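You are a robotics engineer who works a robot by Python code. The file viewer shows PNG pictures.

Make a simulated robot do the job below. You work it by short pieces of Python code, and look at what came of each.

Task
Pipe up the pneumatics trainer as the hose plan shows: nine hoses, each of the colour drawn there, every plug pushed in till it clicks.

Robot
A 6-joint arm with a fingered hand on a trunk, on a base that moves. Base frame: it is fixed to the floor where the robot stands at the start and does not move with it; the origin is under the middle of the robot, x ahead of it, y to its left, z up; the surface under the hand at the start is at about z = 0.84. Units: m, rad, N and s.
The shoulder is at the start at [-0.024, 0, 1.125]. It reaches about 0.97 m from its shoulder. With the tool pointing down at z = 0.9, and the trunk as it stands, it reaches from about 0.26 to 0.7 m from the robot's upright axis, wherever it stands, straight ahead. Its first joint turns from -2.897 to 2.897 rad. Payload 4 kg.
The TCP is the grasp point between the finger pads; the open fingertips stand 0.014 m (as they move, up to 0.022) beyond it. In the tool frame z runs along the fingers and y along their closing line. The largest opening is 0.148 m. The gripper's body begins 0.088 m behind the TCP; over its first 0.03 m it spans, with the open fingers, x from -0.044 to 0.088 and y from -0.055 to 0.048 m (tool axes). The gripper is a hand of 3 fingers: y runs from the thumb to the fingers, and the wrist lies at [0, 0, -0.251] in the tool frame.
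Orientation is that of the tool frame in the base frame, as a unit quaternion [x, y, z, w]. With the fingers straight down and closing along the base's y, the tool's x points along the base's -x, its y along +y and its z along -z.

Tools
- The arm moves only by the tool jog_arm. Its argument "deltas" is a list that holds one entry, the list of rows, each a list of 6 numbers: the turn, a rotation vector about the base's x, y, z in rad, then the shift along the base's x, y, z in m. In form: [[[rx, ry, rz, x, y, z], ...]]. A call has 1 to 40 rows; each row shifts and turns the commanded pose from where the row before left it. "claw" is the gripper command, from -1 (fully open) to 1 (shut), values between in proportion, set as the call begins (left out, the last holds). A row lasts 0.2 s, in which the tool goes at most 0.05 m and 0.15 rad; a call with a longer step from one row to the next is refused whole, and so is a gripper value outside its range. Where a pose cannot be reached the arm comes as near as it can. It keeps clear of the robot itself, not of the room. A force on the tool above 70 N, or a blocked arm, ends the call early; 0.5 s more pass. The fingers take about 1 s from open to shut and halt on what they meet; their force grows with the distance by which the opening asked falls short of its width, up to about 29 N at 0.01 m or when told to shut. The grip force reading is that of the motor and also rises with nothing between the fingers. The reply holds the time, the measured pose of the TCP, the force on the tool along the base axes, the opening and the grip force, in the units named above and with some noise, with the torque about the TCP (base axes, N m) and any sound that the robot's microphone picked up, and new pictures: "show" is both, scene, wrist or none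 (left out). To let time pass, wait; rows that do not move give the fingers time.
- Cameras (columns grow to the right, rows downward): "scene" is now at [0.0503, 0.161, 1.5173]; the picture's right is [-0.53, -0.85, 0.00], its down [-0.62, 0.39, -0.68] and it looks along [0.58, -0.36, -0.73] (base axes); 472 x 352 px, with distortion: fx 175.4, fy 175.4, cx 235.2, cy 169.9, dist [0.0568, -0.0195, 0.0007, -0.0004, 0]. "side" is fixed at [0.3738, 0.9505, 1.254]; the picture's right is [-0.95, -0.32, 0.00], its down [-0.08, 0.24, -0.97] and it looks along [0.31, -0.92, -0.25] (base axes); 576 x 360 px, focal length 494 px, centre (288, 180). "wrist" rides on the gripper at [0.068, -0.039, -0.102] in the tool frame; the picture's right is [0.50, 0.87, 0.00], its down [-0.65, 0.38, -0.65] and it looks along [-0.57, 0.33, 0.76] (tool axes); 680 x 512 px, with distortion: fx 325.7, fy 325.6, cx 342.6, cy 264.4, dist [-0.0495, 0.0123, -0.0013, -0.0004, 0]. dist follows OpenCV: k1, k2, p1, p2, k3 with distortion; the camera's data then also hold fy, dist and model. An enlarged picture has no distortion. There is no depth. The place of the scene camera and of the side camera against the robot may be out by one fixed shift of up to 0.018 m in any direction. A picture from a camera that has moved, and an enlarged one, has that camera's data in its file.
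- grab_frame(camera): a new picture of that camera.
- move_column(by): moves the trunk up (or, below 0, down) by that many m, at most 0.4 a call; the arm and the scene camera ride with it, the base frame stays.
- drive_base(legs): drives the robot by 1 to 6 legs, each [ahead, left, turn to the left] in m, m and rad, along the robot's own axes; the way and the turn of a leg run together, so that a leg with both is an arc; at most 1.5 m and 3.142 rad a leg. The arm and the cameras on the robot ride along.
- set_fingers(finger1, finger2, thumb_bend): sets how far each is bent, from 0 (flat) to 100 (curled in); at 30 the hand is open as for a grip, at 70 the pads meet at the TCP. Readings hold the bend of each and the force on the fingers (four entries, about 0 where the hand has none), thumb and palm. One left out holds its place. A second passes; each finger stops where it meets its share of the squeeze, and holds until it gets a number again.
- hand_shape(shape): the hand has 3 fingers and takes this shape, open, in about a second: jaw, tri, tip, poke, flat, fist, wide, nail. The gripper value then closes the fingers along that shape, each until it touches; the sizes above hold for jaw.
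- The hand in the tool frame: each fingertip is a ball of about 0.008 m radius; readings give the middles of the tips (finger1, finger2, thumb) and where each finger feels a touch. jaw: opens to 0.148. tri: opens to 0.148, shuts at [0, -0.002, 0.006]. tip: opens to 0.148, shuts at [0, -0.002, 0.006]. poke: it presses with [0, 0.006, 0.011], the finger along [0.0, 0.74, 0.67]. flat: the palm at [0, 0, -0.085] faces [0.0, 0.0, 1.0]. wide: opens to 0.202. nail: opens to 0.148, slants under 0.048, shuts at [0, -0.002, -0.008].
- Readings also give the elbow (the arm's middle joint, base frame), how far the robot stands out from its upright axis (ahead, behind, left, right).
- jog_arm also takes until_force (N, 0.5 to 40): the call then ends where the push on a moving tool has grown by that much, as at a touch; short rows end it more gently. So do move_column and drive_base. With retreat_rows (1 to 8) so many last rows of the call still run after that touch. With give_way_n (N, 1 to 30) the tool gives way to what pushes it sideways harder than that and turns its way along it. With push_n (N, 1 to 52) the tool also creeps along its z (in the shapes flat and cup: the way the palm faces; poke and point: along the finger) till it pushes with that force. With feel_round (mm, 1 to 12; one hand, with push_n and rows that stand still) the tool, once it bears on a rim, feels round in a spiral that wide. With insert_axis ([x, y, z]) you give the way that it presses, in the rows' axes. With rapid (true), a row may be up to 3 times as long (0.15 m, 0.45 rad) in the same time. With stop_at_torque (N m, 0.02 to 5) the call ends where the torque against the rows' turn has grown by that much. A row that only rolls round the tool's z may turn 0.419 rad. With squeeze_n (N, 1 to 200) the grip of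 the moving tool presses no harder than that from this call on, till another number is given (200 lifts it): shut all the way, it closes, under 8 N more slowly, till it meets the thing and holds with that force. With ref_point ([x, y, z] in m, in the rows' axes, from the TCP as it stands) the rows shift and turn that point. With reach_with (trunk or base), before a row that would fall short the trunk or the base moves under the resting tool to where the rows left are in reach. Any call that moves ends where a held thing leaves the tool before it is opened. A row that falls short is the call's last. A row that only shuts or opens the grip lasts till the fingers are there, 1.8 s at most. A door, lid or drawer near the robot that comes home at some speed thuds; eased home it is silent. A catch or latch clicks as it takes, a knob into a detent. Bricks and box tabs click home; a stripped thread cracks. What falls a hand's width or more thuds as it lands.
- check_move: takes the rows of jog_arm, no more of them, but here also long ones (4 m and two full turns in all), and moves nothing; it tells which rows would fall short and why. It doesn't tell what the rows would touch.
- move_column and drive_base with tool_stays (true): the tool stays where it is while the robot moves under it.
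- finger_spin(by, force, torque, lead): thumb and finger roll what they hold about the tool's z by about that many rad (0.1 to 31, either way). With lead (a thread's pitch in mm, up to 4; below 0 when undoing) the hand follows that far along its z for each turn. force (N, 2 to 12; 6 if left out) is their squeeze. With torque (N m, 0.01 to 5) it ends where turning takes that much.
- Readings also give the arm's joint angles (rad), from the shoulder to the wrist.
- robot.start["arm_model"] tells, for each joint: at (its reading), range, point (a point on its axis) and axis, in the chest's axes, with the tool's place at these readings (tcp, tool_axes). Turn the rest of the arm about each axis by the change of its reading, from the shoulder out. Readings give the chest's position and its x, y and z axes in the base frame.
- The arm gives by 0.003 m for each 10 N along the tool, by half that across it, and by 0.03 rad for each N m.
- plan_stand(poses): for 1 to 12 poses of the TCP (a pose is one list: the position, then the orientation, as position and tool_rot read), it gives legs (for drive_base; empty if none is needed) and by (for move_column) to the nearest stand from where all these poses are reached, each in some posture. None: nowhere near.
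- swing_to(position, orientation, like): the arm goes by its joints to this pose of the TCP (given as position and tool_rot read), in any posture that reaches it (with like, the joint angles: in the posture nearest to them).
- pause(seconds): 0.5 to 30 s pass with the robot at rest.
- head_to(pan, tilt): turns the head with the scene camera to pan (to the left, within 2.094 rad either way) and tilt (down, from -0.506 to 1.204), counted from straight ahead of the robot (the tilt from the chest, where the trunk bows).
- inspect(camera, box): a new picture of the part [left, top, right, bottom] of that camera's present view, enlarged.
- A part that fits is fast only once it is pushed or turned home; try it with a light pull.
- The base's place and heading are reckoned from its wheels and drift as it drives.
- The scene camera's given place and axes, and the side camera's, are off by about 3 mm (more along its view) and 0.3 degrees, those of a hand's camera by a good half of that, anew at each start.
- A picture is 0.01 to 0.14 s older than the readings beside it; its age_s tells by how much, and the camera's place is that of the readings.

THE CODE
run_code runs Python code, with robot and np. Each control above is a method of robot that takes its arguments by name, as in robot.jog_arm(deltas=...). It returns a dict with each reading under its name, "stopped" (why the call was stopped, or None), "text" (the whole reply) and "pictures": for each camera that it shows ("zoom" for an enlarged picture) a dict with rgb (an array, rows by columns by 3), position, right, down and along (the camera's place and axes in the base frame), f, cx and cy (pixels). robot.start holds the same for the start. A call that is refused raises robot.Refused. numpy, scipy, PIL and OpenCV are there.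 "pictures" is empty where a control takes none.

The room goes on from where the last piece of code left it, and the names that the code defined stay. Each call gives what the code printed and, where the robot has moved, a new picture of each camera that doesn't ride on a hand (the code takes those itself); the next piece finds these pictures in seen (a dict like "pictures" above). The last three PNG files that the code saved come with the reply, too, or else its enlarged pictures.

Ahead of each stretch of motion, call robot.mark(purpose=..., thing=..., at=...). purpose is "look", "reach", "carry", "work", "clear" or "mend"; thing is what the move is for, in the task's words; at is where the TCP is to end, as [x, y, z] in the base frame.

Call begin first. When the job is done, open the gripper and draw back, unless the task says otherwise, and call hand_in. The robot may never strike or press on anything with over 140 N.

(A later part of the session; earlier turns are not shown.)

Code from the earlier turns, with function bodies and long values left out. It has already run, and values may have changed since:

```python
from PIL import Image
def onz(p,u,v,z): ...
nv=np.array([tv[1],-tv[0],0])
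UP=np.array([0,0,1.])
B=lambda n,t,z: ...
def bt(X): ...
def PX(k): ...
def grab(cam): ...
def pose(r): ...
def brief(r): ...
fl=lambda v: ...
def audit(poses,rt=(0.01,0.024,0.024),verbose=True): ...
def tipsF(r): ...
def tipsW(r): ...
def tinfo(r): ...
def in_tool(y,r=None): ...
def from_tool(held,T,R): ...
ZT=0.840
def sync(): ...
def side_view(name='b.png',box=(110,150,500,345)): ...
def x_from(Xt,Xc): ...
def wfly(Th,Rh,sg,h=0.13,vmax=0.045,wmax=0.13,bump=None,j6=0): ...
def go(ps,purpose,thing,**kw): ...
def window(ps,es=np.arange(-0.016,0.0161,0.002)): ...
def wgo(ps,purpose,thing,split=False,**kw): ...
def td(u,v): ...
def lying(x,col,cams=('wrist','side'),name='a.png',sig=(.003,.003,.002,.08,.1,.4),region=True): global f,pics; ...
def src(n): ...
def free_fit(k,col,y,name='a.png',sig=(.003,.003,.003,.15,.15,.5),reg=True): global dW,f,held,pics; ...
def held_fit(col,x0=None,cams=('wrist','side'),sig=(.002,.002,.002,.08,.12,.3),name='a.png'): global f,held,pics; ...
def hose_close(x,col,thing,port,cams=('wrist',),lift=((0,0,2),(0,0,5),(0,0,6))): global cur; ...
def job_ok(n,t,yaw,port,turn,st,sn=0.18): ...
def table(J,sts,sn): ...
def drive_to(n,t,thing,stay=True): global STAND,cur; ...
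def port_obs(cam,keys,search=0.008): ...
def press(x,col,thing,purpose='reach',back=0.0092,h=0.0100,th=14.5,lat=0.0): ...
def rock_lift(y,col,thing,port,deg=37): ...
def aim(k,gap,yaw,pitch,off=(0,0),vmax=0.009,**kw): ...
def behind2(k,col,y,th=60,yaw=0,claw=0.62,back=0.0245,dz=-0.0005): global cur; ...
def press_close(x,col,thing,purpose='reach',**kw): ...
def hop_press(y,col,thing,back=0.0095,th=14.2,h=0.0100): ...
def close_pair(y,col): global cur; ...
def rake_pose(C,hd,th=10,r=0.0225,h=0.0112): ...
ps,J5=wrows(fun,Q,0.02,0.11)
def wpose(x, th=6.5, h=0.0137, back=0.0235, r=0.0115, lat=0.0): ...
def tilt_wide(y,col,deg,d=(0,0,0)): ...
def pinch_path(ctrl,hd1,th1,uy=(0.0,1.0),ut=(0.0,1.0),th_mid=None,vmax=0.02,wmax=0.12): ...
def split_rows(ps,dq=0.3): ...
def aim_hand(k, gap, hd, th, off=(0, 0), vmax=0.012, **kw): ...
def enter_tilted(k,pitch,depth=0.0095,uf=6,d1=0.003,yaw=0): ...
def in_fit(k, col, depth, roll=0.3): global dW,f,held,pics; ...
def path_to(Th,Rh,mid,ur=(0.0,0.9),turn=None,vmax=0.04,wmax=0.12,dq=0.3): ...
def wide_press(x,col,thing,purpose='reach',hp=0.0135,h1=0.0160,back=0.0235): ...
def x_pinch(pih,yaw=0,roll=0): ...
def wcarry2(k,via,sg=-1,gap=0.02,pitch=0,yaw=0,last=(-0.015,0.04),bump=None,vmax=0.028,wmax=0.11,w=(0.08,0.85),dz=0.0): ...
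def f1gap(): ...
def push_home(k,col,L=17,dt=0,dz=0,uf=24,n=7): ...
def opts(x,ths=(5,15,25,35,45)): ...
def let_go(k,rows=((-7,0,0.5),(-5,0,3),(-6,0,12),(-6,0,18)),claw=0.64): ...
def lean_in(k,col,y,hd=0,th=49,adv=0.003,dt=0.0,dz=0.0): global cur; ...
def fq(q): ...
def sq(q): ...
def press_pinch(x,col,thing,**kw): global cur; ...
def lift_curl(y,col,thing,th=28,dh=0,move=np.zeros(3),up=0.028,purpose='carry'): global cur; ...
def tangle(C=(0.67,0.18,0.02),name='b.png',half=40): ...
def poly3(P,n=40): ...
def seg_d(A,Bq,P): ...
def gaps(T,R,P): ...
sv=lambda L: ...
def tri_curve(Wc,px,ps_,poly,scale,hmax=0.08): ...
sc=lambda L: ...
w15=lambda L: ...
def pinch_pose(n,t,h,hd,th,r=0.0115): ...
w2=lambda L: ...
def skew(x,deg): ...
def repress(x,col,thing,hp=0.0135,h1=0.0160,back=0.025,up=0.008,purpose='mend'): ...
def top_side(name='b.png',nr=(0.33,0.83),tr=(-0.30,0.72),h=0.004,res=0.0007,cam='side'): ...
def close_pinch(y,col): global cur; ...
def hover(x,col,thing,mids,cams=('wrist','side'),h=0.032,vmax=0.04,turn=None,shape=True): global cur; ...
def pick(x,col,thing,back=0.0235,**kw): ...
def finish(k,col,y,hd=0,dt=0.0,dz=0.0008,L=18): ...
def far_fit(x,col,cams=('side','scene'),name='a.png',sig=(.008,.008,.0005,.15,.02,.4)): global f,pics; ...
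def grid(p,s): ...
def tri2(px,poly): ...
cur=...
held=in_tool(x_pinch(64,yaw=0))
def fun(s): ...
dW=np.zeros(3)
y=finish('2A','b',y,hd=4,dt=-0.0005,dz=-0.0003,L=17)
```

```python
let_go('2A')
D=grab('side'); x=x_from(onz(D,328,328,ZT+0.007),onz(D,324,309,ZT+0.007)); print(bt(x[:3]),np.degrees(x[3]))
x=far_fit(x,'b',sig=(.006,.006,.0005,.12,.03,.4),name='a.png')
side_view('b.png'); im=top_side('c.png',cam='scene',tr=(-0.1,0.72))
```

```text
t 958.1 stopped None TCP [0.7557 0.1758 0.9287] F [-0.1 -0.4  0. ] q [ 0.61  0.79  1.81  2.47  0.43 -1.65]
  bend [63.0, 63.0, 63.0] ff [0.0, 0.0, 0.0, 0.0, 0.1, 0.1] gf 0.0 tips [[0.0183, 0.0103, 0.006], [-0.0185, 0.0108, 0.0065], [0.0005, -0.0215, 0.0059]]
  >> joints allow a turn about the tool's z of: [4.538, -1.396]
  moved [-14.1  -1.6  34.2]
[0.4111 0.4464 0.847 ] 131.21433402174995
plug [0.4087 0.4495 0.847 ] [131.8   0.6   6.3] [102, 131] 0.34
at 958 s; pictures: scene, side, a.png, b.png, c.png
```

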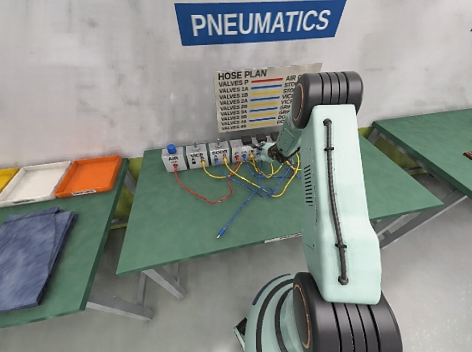

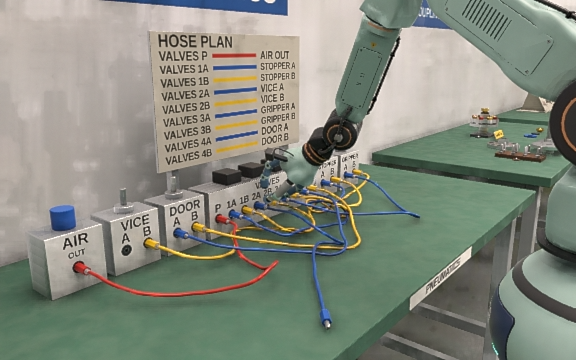

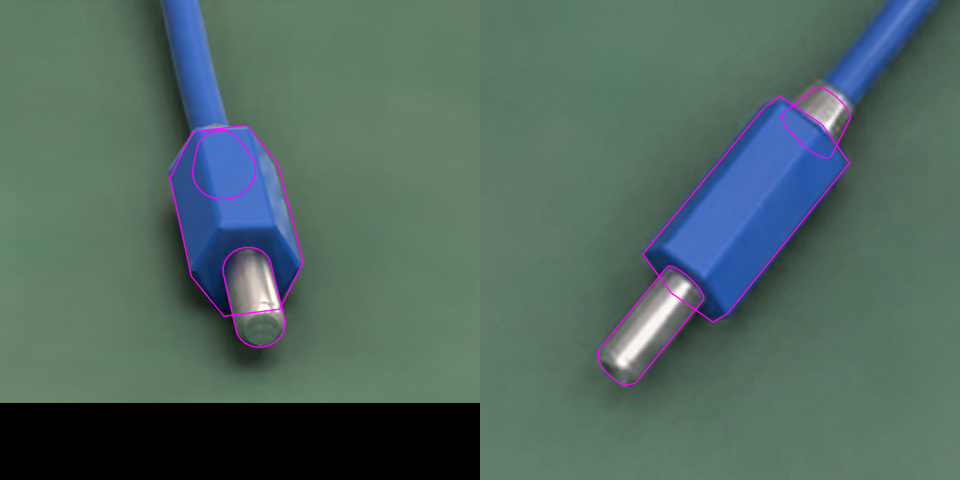

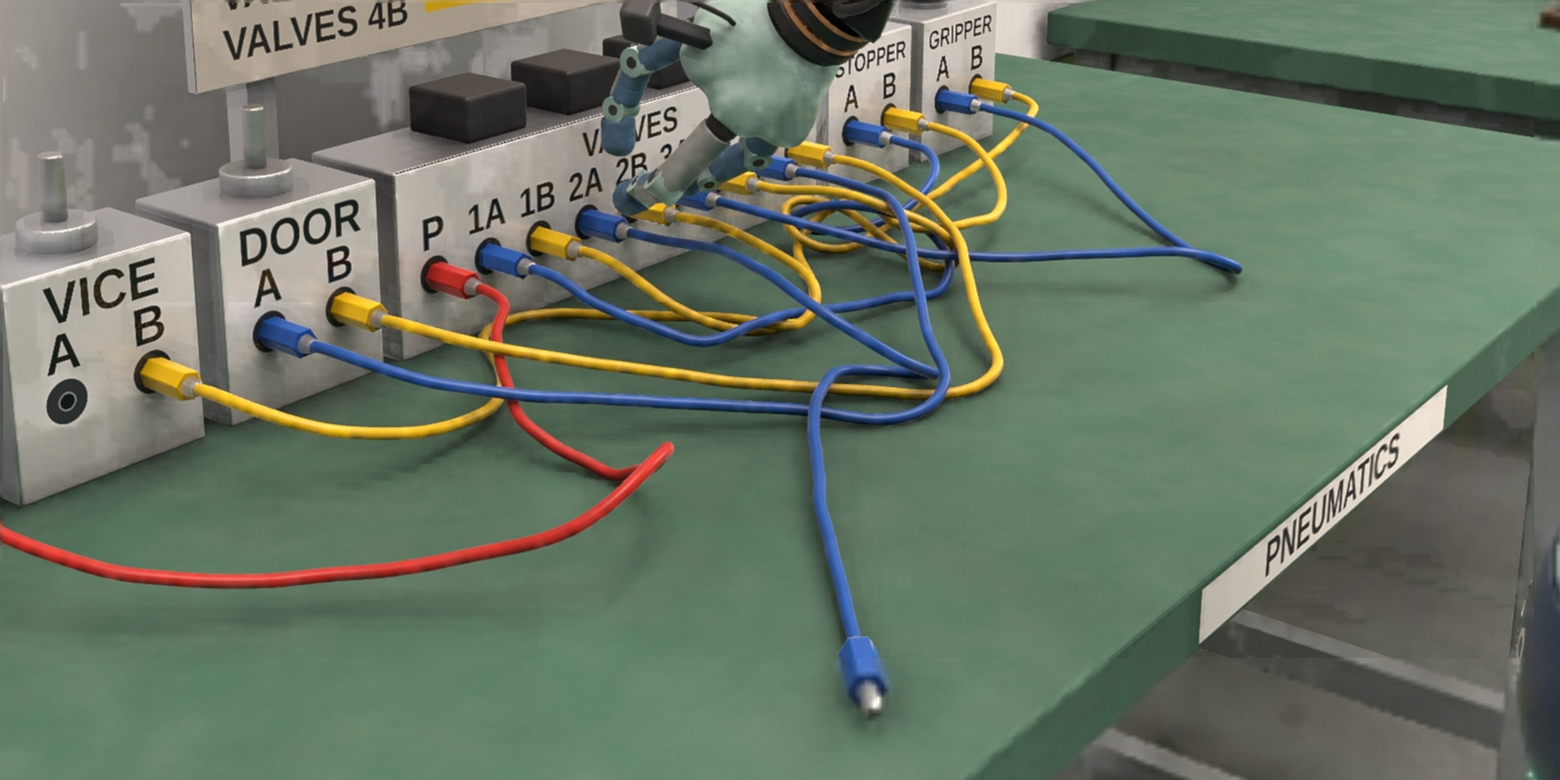

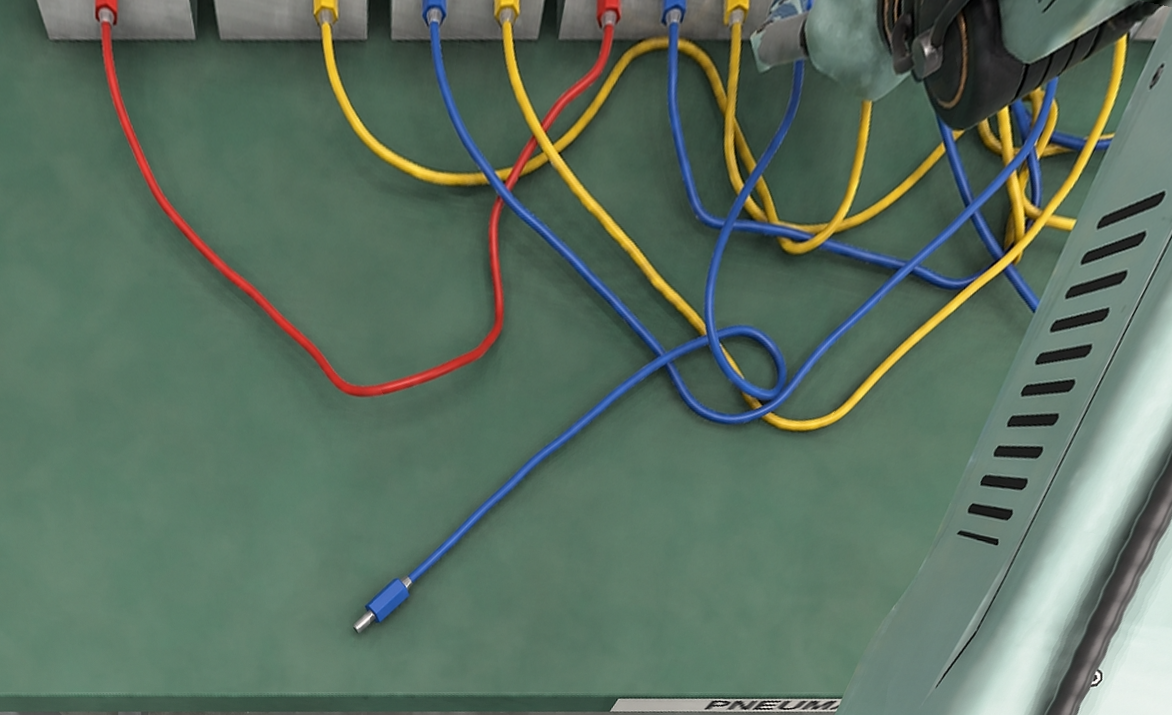

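```python
Th,Rh=wpose(x,th=5,h=0.0137+0.034)
ps=wfly(Th,Rh,+1,h=0.16,vmax=0.045,wmax=0.14); print(J5.round(2),f1gap()); print([round(float(p[0][2]-ZT),3) for p in ps])
if J5.min()>0.2:
    robot.mark(purpose='reach',thing='blue hose plug for VICE A',at=fl(Th))
    cur=robot.set_fingers(finger1=52,finger2=64,thumb_bend=64); sync()
    if go(ps,'reach','blue hose plug for VICE A'):
        print(tipsF(cur).round(1).tolist()); x=lying(x,'b',cams=('wrist',),sig=(.003,.003,.0005,.06,.02,.4))
```

```text
q [ 0.61  0.79  1.81  2.47  0.43 -1.65] -> [-0.    0.49  2.27  0.24  0.34 -1.13] margin [0.25 3.  ] rows 19 clear [0.093 0.036]
[0.43 0.42 0.41 0.41 0.4  0.4  0.39 0.39 0.38 0.38 0.37 0.37 0.36 0.36 0.35 0.35 0.35 0.34 0.34] [np.float64(17.8), np.float64(18.7)]
[0.101, 0.116, 0.125, 0.131, 0.135, 0.138, 0.138, 0.138, 0.137, 0.135, 0.132, 0.127, 0.122, 0.116, 0.108, 0.098, 0.085, 0.067, 0.054]
t 963.6 stopped None TCP [0.4211 0.4373 0.8933] F [-0.   0.3  0.1] q [-0.    0.5   2.27  0.24  0.34 -1.12]
  bend [52.0, 64.0, 64.0] ff [0.0, 0.0, 0.0, 0.0, 0.1, 0.0] gf 0.0 tips [[0.0361, 0.0196, 0.0057], [-0.0167, 0.0097, 0.0062], [-0.0001, -0.0181, 0.0058]]
  >> joints allow a turn about the tool's z of: [4.014, -1.92]
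  miss mm [ 0.2  1.4 -0.9] mrad [-2.3 -0.8  1.5]
[[41.1, 1.1, 5.7], [-9.6, -16.8, 6.2], [-9.1, 15.6, 5.8]]
plug [0.4103 0.4496 0.8474] [132.6   0.1   1.8] [164] 0.23
[[24.6, 0.1, 45.6], [-26.1, -17.1, 40.9], [-25.3, 15.2, 41.3]] [53.  48.3 48.7]
at 964 s; pictures: scene, side, a.png
```

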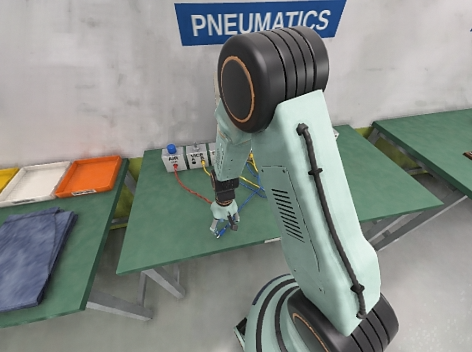

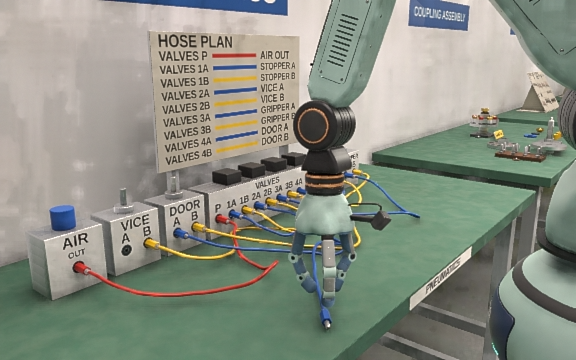

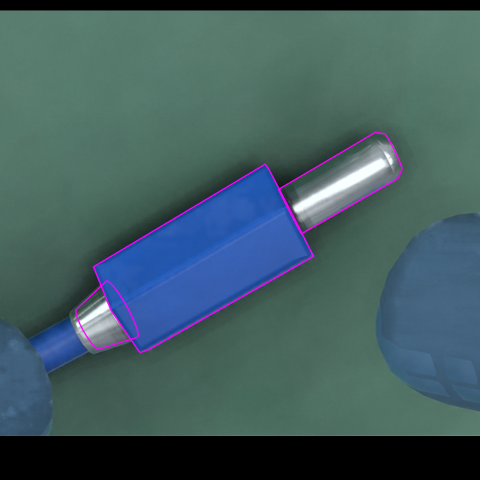

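```python
y,ok=pick(x,'b','blue hose plug for VICE A'); print(ok)
if not ok:
    y2=held_fit('b',x0=y,cams=('wrist',),sig=(.001,.001,.003,.03,.05,.2),name='b.png')
```

```text
tilt 2.7 [[23.2, 0.3, 16.0], [-27.3, -17.5, 13.1], [-26.9, 14.9, 13.5]]
audit {'n': 6.0, 'err': 0.0, 'lim': 0.297, 'j5': 0.238, 'dq': 0.027, 'box': 0.316, 'table': 0.002} q_end [-0.03  0.59  2.26  0.18  0.24 -1.06]
t 965.2 stopped None TCP [0.4228 0.4361 0.8596] F [-1.   0.6  4.2] q [-0.02  0.59  2.26  0.2   0.25 -1.08]
  bend [52.0, 64.0, 64.0] ff [4.9, 0.0, 0.0, 0.0, 0.1, 0.0] gf 2.5 tips [[0.0358, 0.0205, 0.0052], [-0.0167, 0.0097, 0.0062], [-0.0001, -0.0181, 0.0058]]
  >> touch: [[0.0373, 0.0204, 0.0147], -, -]
  >> joints allow a turn about the tool's z of: [4.014, -1.92]
  miss mm [-0.2 -0.8 -0.2] mrad [ 2.1 11.4 -2.9]
  touch f1 [42.5  1.  14.7] h 8.5
plug [0.4087 0.45   0.8501] [132.7 -12.5  -2.6] [126] 0.17
[[22.4, -0.9, 7.7], [-28.4, -17.6, 3.6], [-27.8, 14.8, 4.3]] [17.9 13.8 14.4]
pitched [[20.2, -0.9, 12.4], [-28.5, -17.6, -2.6], [-28.1, 14.8, -1.8]]
t 966.5 stopped None TCP [0.423  0.4359 0.8594] F [ 0.  -0.9  4.2] q [-0.02  0.59  2.26  0.2   0.25 -1.08]
  bend [52.0, 68.0, 69.0] ff [4.6, 0.0, 0.0, 0.0, 0.0, 0.0] gf 2.3 tips [[0.0358, 0.0205, 0.0052], [-0.01, 0.0055, 0.0058], [-0.0001, -0.0109, 0.007]]
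  >> mean force: [-0.71, 0.19, 4.81]
  >> touch: [[0.0372, 0.0207, 0.0139], -, -]
[[41.3, 0.1, 5.2], [-5.9, -9.8, 5.8], [-5.5, 9.4, 7.0]] sep 19.2
plug [0.4094 0.4505 0.8498] [133.8 -12.8  -1.4] [120] 0.23
tips [[19.8, -0.5, 12.7], [-25.5, -9.3, -1.2], [-24.4, 9.9, -2.0]] pitch in hand 73.8 yaw 1.2
True
at 967 s; pictures: scene, side, a.png, b.png
```

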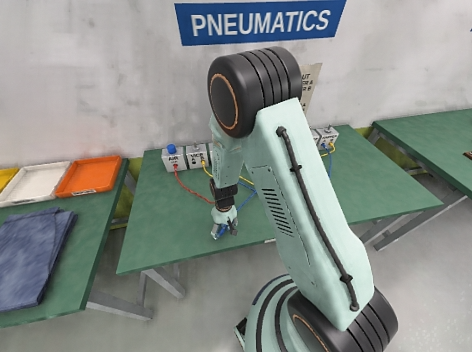

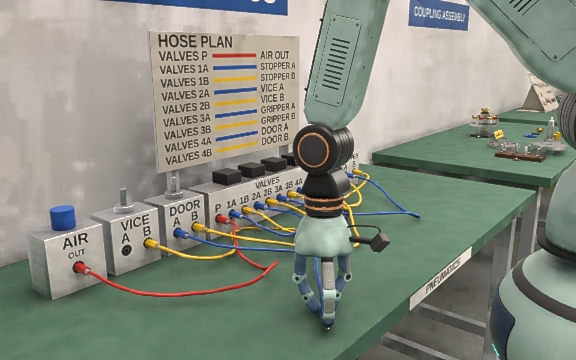

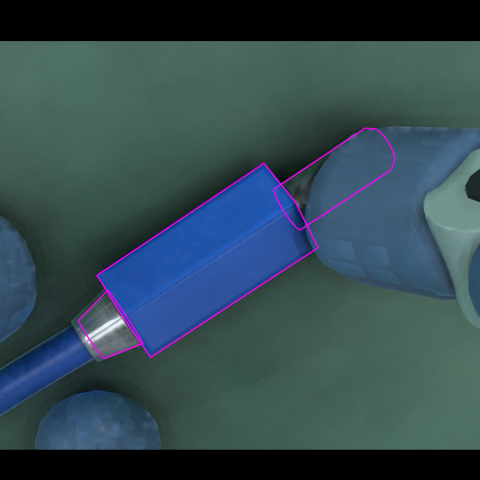

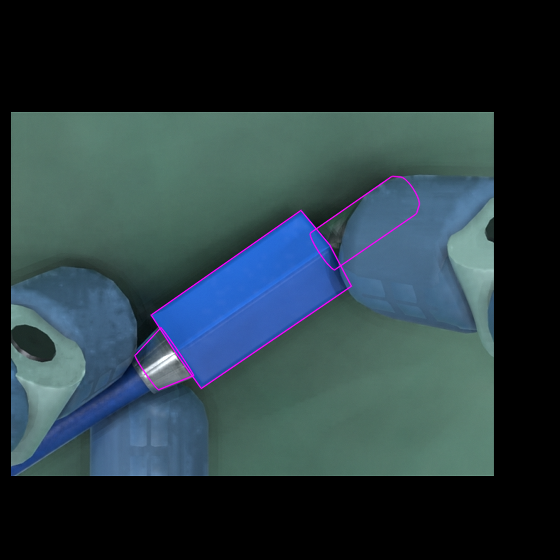

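```python
y=lift_curl(y,'b','blue hose plug to VICE A',th=22,dh=4,up=0.036)
held=in_tool(x_pinch(63,yaw=-1))
ps=wcarry2('VA',[(0.43,0.50,0.96),(0.54,0.58,1.02),(0.66,0.575,0.99)],sg=-1,pitch=13,yaw=6,gap=0.024,dz=0.012,last=(-0.025,0.035),vmax=0.02,wmax=0.095,w=(0.05,0.92))
print(J5.round(2)); print(window(ps,np.arange(-0.044,0.0441,0.004)))
print([round(float(np.degrees(np.arctan2(*(bt(p[0])[:2]-[0.60,0.235])[::-1])))) for p in ps[::3]])
```

```text
audit {'n': 6.0, 'err': 0.0, 'lim': 0.314, 'j5': 0.291, 'dq': 0.185, 'box': 0.291, 'table': 0.008} q_end [ 0.16  0.58  2.13  0.53  0.66 -1.63]
t 971.5 stopped None TCP [0.4236 0.4336 0.8961] F [-0.7 -0.2 -0.3] q [ 0.16  0.59  2.13  0.54  0.65 -1.64]
  bend [52.0, 68.0, 69.0] ff [0.1, 0.0, 0.0, 0.1, 0.0, 0.1] gf 0.0 tips [[0.036, 0.0209, 0.0059], [-0.0095, 0.0058, 0.0071], [-0.0001, -0.0109, 0.007]]
  >> joints allow a turn about the tool's z of: [4.538, -1.396]
  miss mm [-0.3 -0.6 -1.8] mrad [ 0.3 -9.1  4.4]
t 972.8 stopped None TCP [0.4236 0.4338 0.896 ] F [ 0.3  0.  -0.5] q [ 0.16  0.59  2.13  0.54  0.65 -1.64]
  bend [56.0, 68.0, 69.0] ff [1.0, 0.0, 0.0, 0.0, 0.1, 0.0] gf 0.3 tips [[0.0283, 0.017, 0.0082], [-0.0094, 0.0056, 0.0071], [-0.0001, -0.0109, 0.007]]
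  >> mean force: [-0.01, -0.09, -0.2]
  >> touch: [[0.028, 0.0162, 0.016], -, -]
[[33.0, -0.6, 8.2], [-5.3, -9.5, 7.1], [-5.5, 9.4, 7.0]]
plug [0.4102 0.4497 0.8897] [130.   -6.2  -1.7] [86] 0.23
tips [[10.0, 3.3, 13.2], [-22.8, -10.6, -3.6], [-25.6, 8.1, -4.0]] pitch in hand 61.9 yaw -7.8
q [ 0.16  0.58  2.13  0.53  0.66 -1.64] -> [-0.08  0.85  1.68  0.98 -0.24  0.32] margin [0.41 3.  ] rows 32 clear [0.038 0.034]
   [0.413 0.452 0.894] [137.  -6.  -1.] 0.295
   [0.438 0.485 0.932] [131. -10.  -6.] 0.289
   [0.476 0.514 0.959] [117. -13. -10.] 0.265
   [0.515 0.533 0.973] [102. -11. -14.] 0.242
   [0.553 0.546 0.979] [ 87.  -8. -15.] 0.219
   [0.589 0.553 0.979] [ 73.  -4. -13.] 0.197
   [0.624 0.556 0.972] [ 59.  -0. -11.] 0.173
   [0.658 0.555 0.961] [ 44.   4. -11.] 0.137
   [0.69  0.55  0.945] [30.  8. -9.] 0.102
   [0.721 0.543 0.923] [16. 12. -4.] 0.07
   [0.749 0.536 0.895] [ 6. 13.  1.] 0.041
   [0.752 0.536 0.89 ] [ 6. 13.  1.] 0.038
[ 0.66  0.65  0.63  0.6   0.56  0.53  0.49  0.46  0.43  0.4   0.37  0.35  0.33  0.31  0.29  0.27  0.25  0.22  0.18  0.14  0.08  0.03 -0.03 -0.08 -0.13 -0.16
 -0.19 -0.21 -0.23 -0.24 -0.24 -0.24]
........#########......
(9, np.float64(0.004000000000000045))
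[130, 123, 114, 107, 100, 94, 88, 82, 77, 72, 67]
at 973 s; pictures: scene, side, a.png
```

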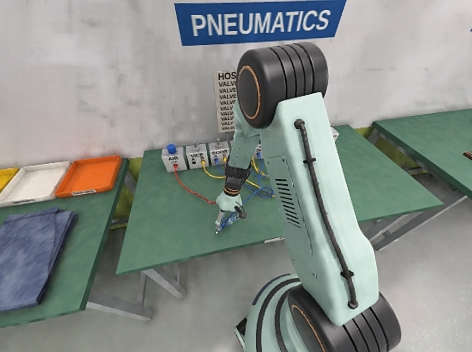

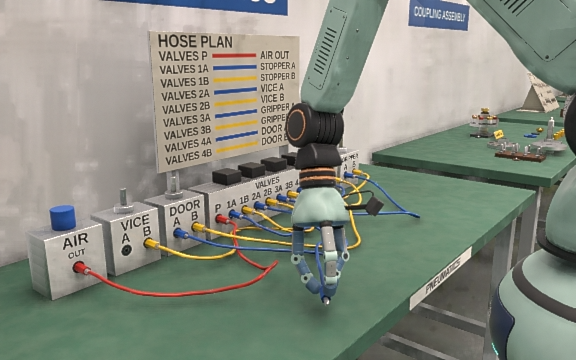

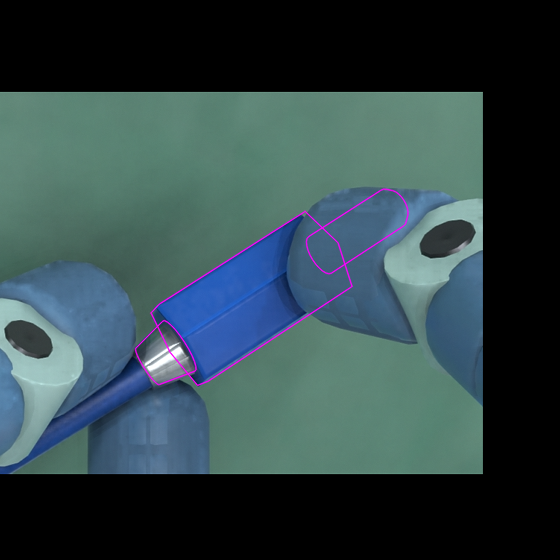

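```python
held=in_tool(x_pinch(63,yaw=-4))
ps=wcarry2('VA',[(0.43,0.50,0.96),(0.54,0.58,1.02),(0.66,0.575,0.99)],sg=-1,pitch=13,yaw=5,gap=0.025,dz=0.012,last=(-0.025,0.035),vmax=0.02,wmax=0.095,w=(0.0,0.92),bump=(0.1,-0.12,0.0))
print(J5.round(2)); n_,e_=window(ps,np.arange(-0.044,0.0441,0.004))
print([round(float(np.degrees(np.arctan2(*(bt(p[0])[:2]-[0.60,0.235])[::-1])))) for p in ps[::3]])
```

```text
q [ 0.16  0.58  2.13  0.53  0.66 -1.64] -> [-0.07  0.85  1.69  0.81 -0.22  0.45] margin [0.35 3.  ] rows 32 clear [0.039 0.034]
   [0.413 0.453 0.894] [133.  -6.  -1.] 0.298
   [0.436 0.483 0.93 ] [122. -11.  -6.] 0.293
   [0.468 0.509 0.955] [108. -13. -11.] 0.276
   [0.503 0.528 0.97 ] [ 93. -11. -14.] 0.257
   [0.539 0.542 0.978] [ 80.  -7. -15.] 0.237
   [0.576 0.551 0.979] [ 66.  -3. -15.] 0.216
   [0.612 0.556 0.975] [ 53.   1. -16.] 0.187
   [0.648 0.556 0.965] [ 40.   6. -14.] 0.148
   [0.684 0.552 0.948] [ 27.  10. -10.] 0.109
   [0.718 0.544 0.925] [14. 13. -3.] 0.072
   [0.748 0.537 0.894] [ 5. 13.  2.] 0.042
   [0.751 0.537 0.89 ] [ 5. 13.  2.] 0.039
[ 0.64  0.61  0.57  0.53  0.49  0.45  0.41  0.38  0.35  0.32  0.3   0.28  0.26  0.23  0.2   0.16  0.12  0.07  0.03 -0.02 -0.06 -0.1  -0.13 -0.16 -0.18 -0.19
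 -0.2  -0.21 -0.22 -0.22 -0.22 -0.22]
.........#######.......
[131, 124, 117, 110, 103, 97, 90, 84, 78, 72, 67]
at 973 s; pictures: scene, side
```

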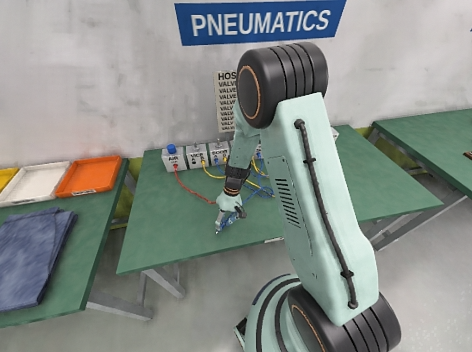

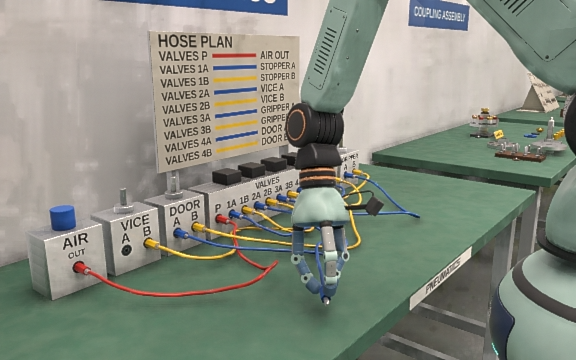

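```python
if wgo(ps,'carry','blue hose plug to VICE A'):
    print(tipsF(cur).round(1).tolist())
    Image.fromarray(grab('wrist')['rgb']).save('b.png'); side_view('c.png',box=(60,150,450,345))
    y=free_fit('VA','b',from_tool(held,*pose(cur))); print(dW*1e3)
```

```text
.........#######.......
t 979.6 stopped None TCP [0.7267 0.5349 0.8901] F [-0.6  0.5  0.4] q [-0.06  0.85  1.7   0.77 -0.22  0.5 ]
  bend [65.0, 67.0, 69.0] ff [0.8, 0.1, 0.0, 0.0, 0.0, 0.0] gf 0.7 tips [[0.0142, 0.0104, 0.007], [-0.0094, 0.0056, 0.0071], [-0.0007, -0.0118, 0.0068]]
  >> touch: [[0.0141, 0.0041, 0.0097], -, -]
  >> joints allow a turn about the tool's z of: [2.618, -3.491]
  miss mm [-2.1  0.3 -2.9] mrad [6.2 3.2 4.2]
[[17.5, -1.9, 7.0], [-5.3, -9.5, 7.1], [-6.5, 9.9, 6.8]]
  wrist reg [ 1.4 -0.5 -0.7] [('VA', np.float64(11.13), 72)]
   side reg [ 0.  -0.   0.1] 1
plug [0.7466 0.5492 0.889 ] [38.9 15.6 58.2] [103, 87] 0.34
tip vs port [-35.9  28.1  12.2]
tips [[-7.0, -10.4, 9.9], [-29.1, -8.3, 0.6], [-20.8, 9.2, -1.8]]
[ 1.1551 -1.0267 -0.6577]
at 980 s; pictures: scene, side, b.png, c.png, a.png
```

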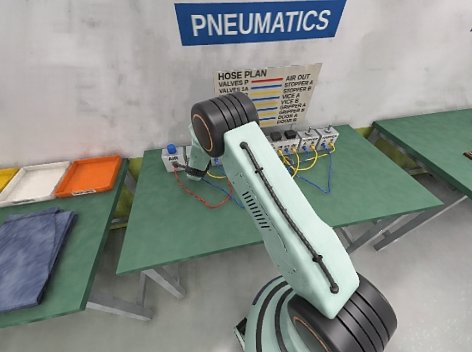

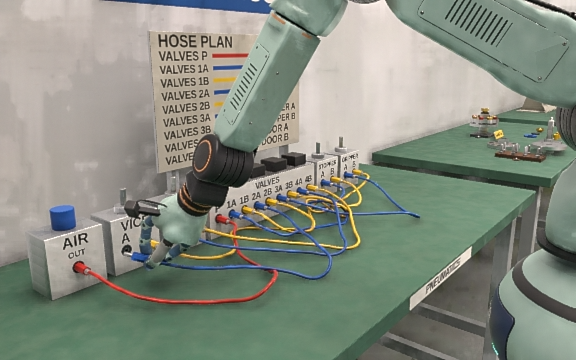

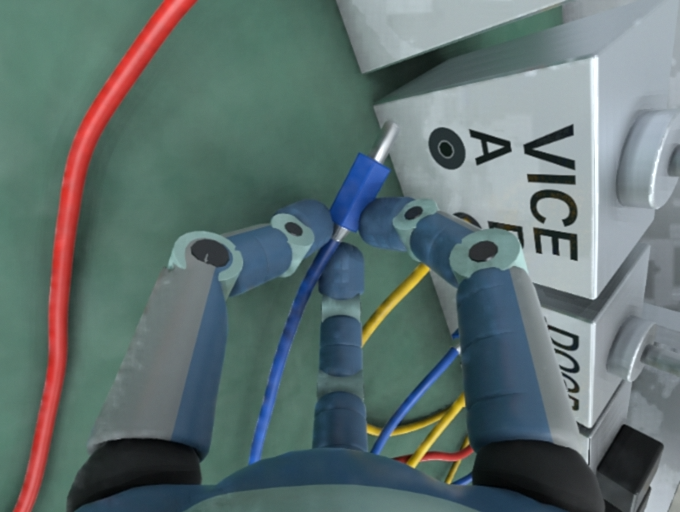

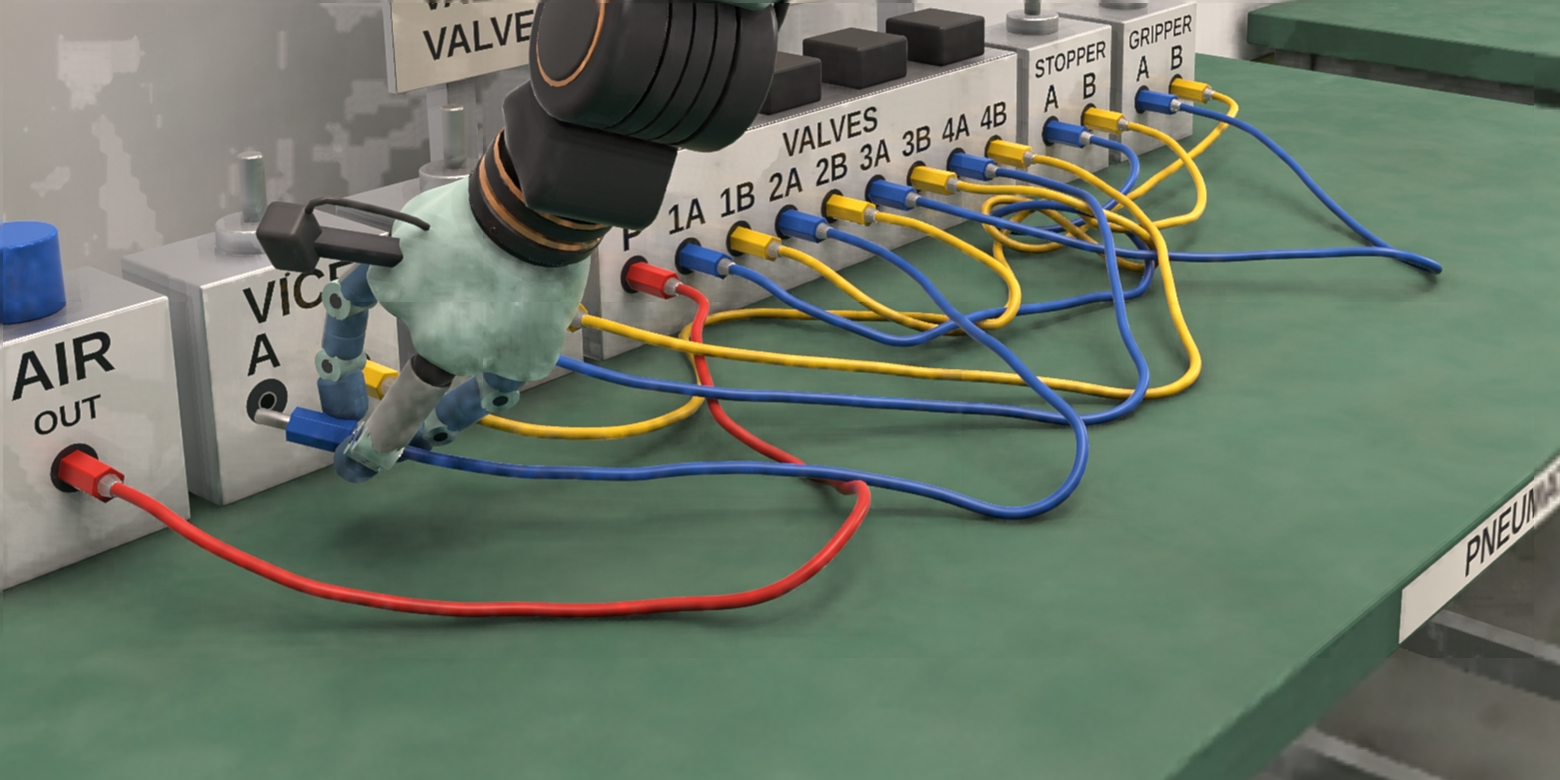

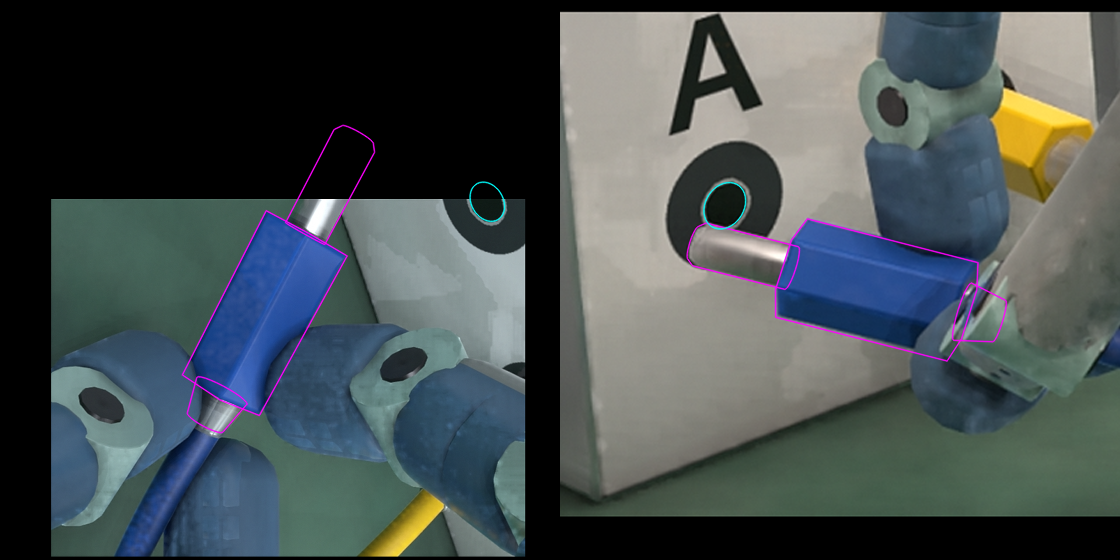

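```python
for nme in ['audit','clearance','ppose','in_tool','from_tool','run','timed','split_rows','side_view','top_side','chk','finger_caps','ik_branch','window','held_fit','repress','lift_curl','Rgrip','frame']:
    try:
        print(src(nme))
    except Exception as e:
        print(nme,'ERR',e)
from PIL import Image
W=robot.grab_frame(camera='wrist')['pictures']['wrist']; Image.fromarray(W['rgb']).save('w.png')
S=robot.grab_frame(camera='side')['pictures']['side']; Image.fromarray(S['rgb']).resize((1152,720)).save('s.png')
y=free_fit('VA','b',from_tool(held,*pose(cur)))
brief(cur); tinfo(cur); print(tipsF(cur).round(1))
```

```text
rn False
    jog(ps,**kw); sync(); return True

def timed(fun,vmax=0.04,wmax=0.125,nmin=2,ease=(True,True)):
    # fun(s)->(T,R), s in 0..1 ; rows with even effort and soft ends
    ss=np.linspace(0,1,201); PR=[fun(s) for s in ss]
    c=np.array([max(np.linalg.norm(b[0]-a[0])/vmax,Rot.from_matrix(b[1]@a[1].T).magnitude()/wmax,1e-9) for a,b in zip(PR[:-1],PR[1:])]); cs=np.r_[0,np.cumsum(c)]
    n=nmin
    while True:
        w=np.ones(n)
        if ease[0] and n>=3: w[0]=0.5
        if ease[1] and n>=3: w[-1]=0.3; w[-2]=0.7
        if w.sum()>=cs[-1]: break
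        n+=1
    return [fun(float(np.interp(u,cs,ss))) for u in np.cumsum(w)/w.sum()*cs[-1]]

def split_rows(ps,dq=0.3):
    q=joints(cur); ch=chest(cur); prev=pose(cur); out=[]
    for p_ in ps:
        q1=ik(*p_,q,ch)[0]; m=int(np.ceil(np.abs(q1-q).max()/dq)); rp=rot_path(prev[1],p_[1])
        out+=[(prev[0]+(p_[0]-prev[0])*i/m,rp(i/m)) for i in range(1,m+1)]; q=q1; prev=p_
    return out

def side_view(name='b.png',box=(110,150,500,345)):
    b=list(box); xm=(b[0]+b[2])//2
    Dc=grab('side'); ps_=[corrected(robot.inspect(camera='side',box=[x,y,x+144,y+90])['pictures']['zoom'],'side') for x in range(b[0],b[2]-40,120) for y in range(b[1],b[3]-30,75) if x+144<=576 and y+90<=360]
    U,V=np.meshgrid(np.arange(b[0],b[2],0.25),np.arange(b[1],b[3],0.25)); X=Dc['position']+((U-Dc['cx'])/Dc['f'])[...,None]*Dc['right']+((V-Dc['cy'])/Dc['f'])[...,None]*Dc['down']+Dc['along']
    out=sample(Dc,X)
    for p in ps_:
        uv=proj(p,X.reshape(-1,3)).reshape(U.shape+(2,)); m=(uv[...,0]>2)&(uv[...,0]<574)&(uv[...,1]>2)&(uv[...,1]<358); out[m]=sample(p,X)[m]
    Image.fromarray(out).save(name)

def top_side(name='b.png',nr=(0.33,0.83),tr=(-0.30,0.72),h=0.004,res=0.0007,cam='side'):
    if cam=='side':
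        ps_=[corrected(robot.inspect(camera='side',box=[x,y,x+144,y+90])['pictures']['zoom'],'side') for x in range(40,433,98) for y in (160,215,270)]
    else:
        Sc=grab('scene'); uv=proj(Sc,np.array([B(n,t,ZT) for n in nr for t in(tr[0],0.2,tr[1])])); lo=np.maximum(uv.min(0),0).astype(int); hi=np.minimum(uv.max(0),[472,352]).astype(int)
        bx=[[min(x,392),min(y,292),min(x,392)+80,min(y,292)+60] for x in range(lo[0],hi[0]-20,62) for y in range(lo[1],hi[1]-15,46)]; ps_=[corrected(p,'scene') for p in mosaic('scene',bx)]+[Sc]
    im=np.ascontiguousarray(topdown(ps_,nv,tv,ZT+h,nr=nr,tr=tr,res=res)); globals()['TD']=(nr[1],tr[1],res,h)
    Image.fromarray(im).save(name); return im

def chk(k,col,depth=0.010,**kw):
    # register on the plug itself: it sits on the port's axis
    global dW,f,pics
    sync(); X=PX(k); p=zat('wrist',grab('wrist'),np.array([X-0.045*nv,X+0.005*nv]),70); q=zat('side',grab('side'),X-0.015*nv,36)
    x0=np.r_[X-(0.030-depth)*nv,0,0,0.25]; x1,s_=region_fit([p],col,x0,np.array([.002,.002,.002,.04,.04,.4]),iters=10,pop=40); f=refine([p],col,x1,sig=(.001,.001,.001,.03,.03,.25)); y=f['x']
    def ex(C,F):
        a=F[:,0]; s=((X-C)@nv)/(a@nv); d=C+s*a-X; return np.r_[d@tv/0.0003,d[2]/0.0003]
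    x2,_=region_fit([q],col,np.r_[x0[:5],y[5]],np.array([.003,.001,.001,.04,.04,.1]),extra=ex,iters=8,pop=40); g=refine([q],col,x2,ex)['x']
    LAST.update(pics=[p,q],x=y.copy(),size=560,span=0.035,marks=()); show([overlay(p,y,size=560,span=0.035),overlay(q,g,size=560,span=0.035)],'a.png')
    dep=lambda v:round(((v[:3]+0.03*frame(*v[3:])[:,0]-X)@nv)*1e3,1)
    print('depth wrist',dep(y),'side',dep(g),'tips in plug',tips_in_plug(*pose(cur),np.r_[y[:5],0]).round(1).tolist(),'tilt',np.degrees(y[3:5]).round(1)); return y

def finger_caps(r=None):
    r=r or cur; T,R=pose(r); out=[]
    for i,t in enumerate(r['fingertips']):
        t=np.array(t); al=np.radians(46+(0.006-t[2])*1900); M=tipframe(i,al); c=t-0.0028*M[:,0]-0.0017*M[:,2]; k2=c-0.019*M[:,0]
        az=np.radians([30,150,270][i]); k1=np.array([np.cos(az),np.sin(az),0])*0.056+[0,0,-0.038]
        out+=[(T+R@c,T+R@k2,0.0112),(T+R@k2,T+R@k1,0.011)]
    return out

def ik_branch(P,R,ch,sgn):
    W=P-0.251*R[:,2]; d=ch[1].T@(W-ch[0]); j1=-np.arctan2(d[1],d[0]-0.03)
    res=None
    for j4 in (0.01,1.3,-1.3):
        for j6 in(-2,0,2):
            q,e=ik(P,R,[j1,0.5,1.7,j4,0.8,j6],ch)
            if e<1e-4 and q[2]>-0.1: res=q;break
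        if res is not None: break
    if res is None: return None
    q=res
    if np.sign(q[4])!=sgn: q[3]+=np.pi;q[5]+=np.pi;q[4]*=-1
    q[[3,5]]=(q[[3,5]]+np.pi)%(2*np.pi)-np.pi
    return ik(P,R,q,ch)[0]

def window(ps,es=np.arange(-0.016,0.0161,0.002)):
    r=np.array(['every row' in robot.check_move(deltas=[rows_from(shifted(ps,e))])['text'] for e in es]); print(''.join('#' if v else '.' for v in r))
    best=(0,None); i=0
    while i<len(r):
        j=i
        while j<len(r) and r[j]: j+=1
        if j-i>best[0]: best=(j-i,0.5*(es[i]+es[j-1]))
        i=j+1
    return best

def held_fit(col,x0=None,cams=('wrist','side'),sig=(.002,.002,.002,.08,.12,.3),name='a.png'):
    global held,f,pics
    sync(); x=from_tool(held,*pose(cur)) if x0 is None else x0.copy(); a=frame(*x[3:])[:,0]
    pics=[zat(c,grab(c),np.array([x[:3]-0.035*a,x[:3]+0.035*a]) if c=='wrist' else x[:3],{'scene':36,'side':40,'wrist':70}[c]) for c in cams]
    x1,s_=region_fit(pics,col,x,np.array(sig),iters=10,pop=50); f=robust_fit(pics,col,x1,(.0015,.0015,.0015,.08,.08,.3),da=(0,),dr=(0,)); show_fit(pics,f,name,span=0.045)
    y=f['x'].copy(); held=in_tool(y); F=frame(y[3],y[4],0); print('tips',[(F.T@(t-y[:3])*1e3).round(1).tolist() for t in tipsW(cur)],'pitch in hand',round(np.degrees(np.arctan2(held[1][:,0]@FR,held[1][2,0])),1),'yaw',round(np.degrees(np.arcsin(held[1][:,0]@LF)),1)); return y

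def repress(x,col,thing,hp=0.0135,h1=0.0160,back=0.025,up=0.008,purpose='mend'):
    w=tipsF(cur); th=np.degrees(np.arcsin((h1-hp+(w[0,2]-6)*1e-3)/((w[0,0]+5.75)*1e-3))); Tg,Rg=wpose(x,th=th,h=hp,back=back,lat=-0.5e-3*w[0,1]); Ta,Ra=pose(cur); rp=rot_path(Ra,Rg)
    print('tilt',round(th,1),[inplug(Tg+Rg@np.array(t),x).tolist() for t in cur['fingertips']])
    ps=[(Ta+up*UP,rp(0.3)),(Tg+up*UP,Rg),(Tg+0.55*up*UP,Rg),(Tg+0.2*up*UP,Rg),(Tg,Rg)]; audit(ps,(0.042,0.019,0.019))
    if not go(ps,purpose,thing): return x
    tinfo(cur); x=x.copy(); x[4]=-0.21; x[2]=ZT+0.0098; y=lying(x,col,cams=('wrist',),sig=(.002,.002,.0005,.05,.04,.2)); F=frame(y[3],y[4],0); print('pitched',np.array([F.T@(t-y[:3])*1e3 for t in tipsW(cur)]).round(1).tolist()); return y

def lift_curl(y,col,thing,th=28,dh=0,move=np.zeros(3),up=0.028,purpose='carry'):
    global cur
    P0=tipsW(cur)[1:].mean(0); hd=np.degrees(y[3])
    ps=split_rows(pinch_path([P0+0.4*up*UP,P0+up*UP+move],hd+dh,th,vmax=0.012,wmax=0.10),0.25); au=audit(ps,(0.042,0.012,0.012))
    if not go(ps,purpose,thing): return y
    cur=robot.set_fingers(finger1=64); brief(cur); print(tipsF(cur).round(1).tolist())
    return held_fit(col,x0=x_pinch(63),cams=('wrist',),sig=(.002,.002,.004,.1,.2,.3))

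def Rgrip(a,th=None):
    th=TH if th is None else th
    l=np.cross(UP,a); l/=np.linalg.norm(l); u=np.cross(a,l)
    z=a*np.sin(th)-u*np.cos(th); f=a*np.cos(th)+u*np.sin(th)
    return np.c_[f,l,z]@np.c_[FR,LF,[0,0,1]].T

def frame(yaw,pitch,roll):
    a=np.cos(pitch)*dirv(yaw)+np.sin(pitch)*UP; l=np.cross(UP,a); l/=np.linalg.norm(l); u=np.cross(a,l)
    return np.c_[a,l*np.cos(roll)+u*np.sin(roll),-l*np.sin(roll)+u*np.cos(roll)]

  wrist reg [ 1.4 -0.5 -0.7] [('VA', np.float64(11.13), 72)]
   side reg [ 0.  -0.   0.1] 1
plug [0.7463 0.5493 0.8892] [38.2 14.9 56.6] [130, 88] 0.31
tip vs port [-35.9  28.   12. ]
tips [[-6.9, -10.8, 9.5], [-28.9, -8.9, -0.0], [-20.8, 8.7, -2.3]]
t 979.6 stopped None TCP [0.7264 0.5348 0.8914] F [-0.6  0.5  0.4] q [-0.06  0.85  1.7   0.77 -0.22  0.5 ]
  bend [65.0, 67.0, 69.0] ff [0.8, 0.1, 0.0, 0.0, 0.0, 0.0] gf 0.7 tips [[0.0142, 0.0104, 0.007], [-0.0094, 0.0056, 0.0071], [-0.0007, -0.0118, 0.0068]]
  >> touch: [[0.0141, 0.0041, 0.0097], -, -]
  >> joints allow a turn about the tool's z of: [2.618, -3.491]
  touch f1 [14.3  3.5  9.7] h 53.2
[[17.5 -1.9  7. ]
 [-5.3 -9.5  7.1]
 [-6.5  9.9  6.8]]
at 980 s; pictures: w.png, s.png, a.png
```

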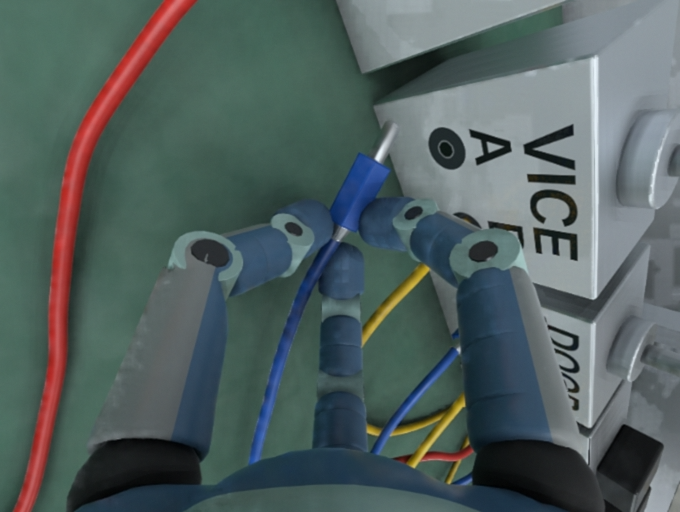

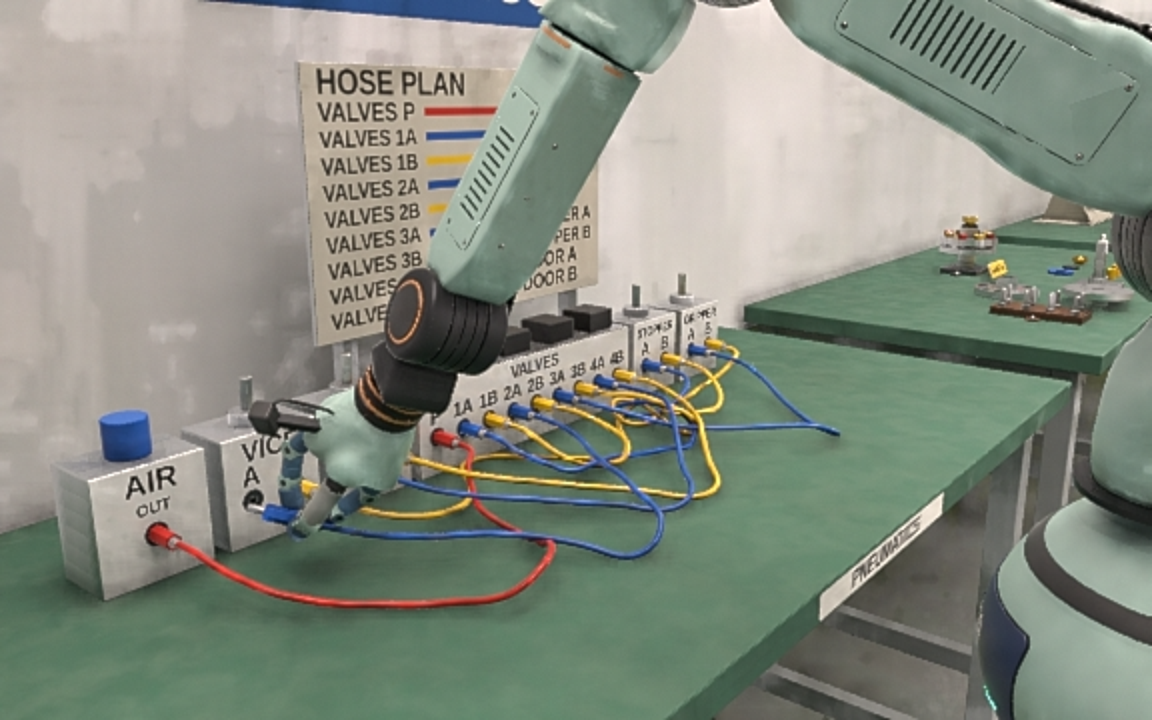

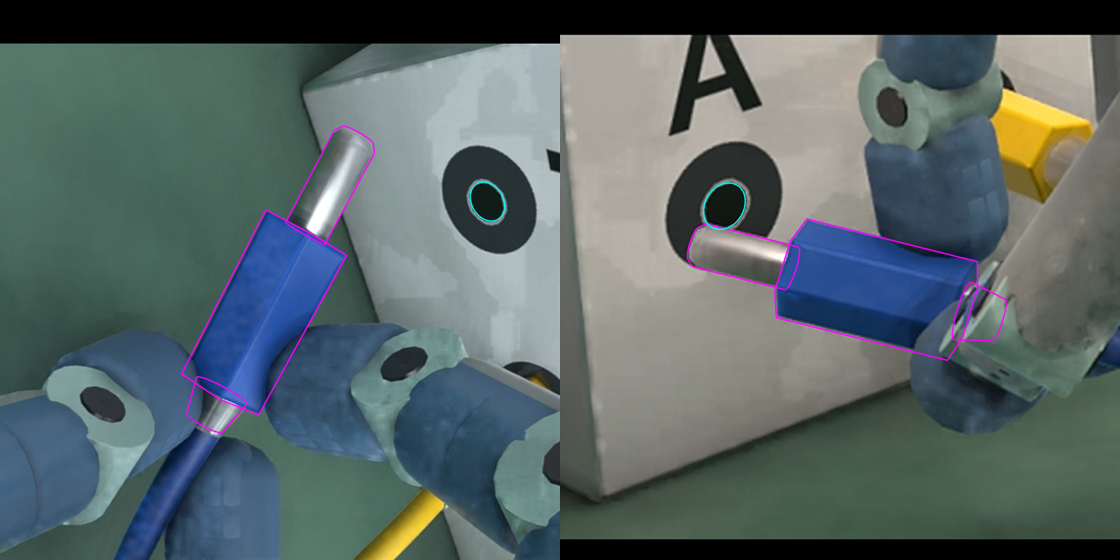

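```python
P0=tipsW(cur)[1:].mean(0); print(bt(P0), bt(PX('VA')), bt(dW))
ps=split_rows(pinch_path([B(0.733,0.525,0.877)],-22,39,vmax=0.01,wmax=0.08),0.2); au=audit(ps,(0.02,0.012,0.012))
if au['box']>0.005 and au['err']<1e-3:
    go(ps,'carry','blue plug to VICE A'); tinfo(cur)
    y=free_fit('VA','b',from_tool(held,*pose(cur)),sig=(.004,.004,.004,.2,.2,.5)); print(tipsF(cur).round(1).tolist())
```

```text
[0.7263 0.5351 0.8823] [0.805  0.5392 0.8849] [ 0.0014 -0.0005 -0.0007]
audit {'n': 10.0, 'err': 0.0, 'lim': 0.881, 'j5': 0.234, 'dq': 0.173, 'box': 0.041, 'table': 0.027} q_end [-0.17  0.95  1.46  1.89 -0.56 -0.11]
t 982.0 stopped None TCP [0.7341 0.525  0.8865] F [-0.3  0.3  0.4] q [-0.18  0.95  1.45  1.91 -0.57 -0.13]
  bend [65.0, 67.0, 69.0] ff [0.6, 0.0, 0.0, 0.0, 0.1, 0.0] gf 0.0 tips [[0.0142, 0.0104, 0.007], [-0.0103, 0.0068, 0.0082], [-0.0007, -0.0118, 0.0068]]
  >> touch: [[0.0129, 0.0032, 0.0088], -, -]
  >> joints allow a turn about the tool's z of: [3.142, -2.793]
  miss mm [1.  0.3 0.4] mrad [-2.4  1.8 -6. ]
  touch f1 [12.8  3.7  8.8] h 45.5
  wrist reg [ 0.7 -0.4  1.1] [('VA', np.float64(11.12), 72), ('VB', np.float64(11.09), 48)]
   side reg [-0. -0.  0.] 1
plug [0.7587 0.5277 0.883 ] [ 8.6 14.9 58.8] [142, 30] 0.37
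tip vs port [-17.6  -7.1   5.8]
tips [[-7.3, -10.4, 10.3], [-30.0, -9.5, 0.4], [-20.8, 9.3, -1.6]]
[[17.5, -1.9, 7.0], [-5.5, -11.0, 8.2], [-6.5, 9.9, 6.8]]
at 982 s; pictures: scene, side, a.png
```

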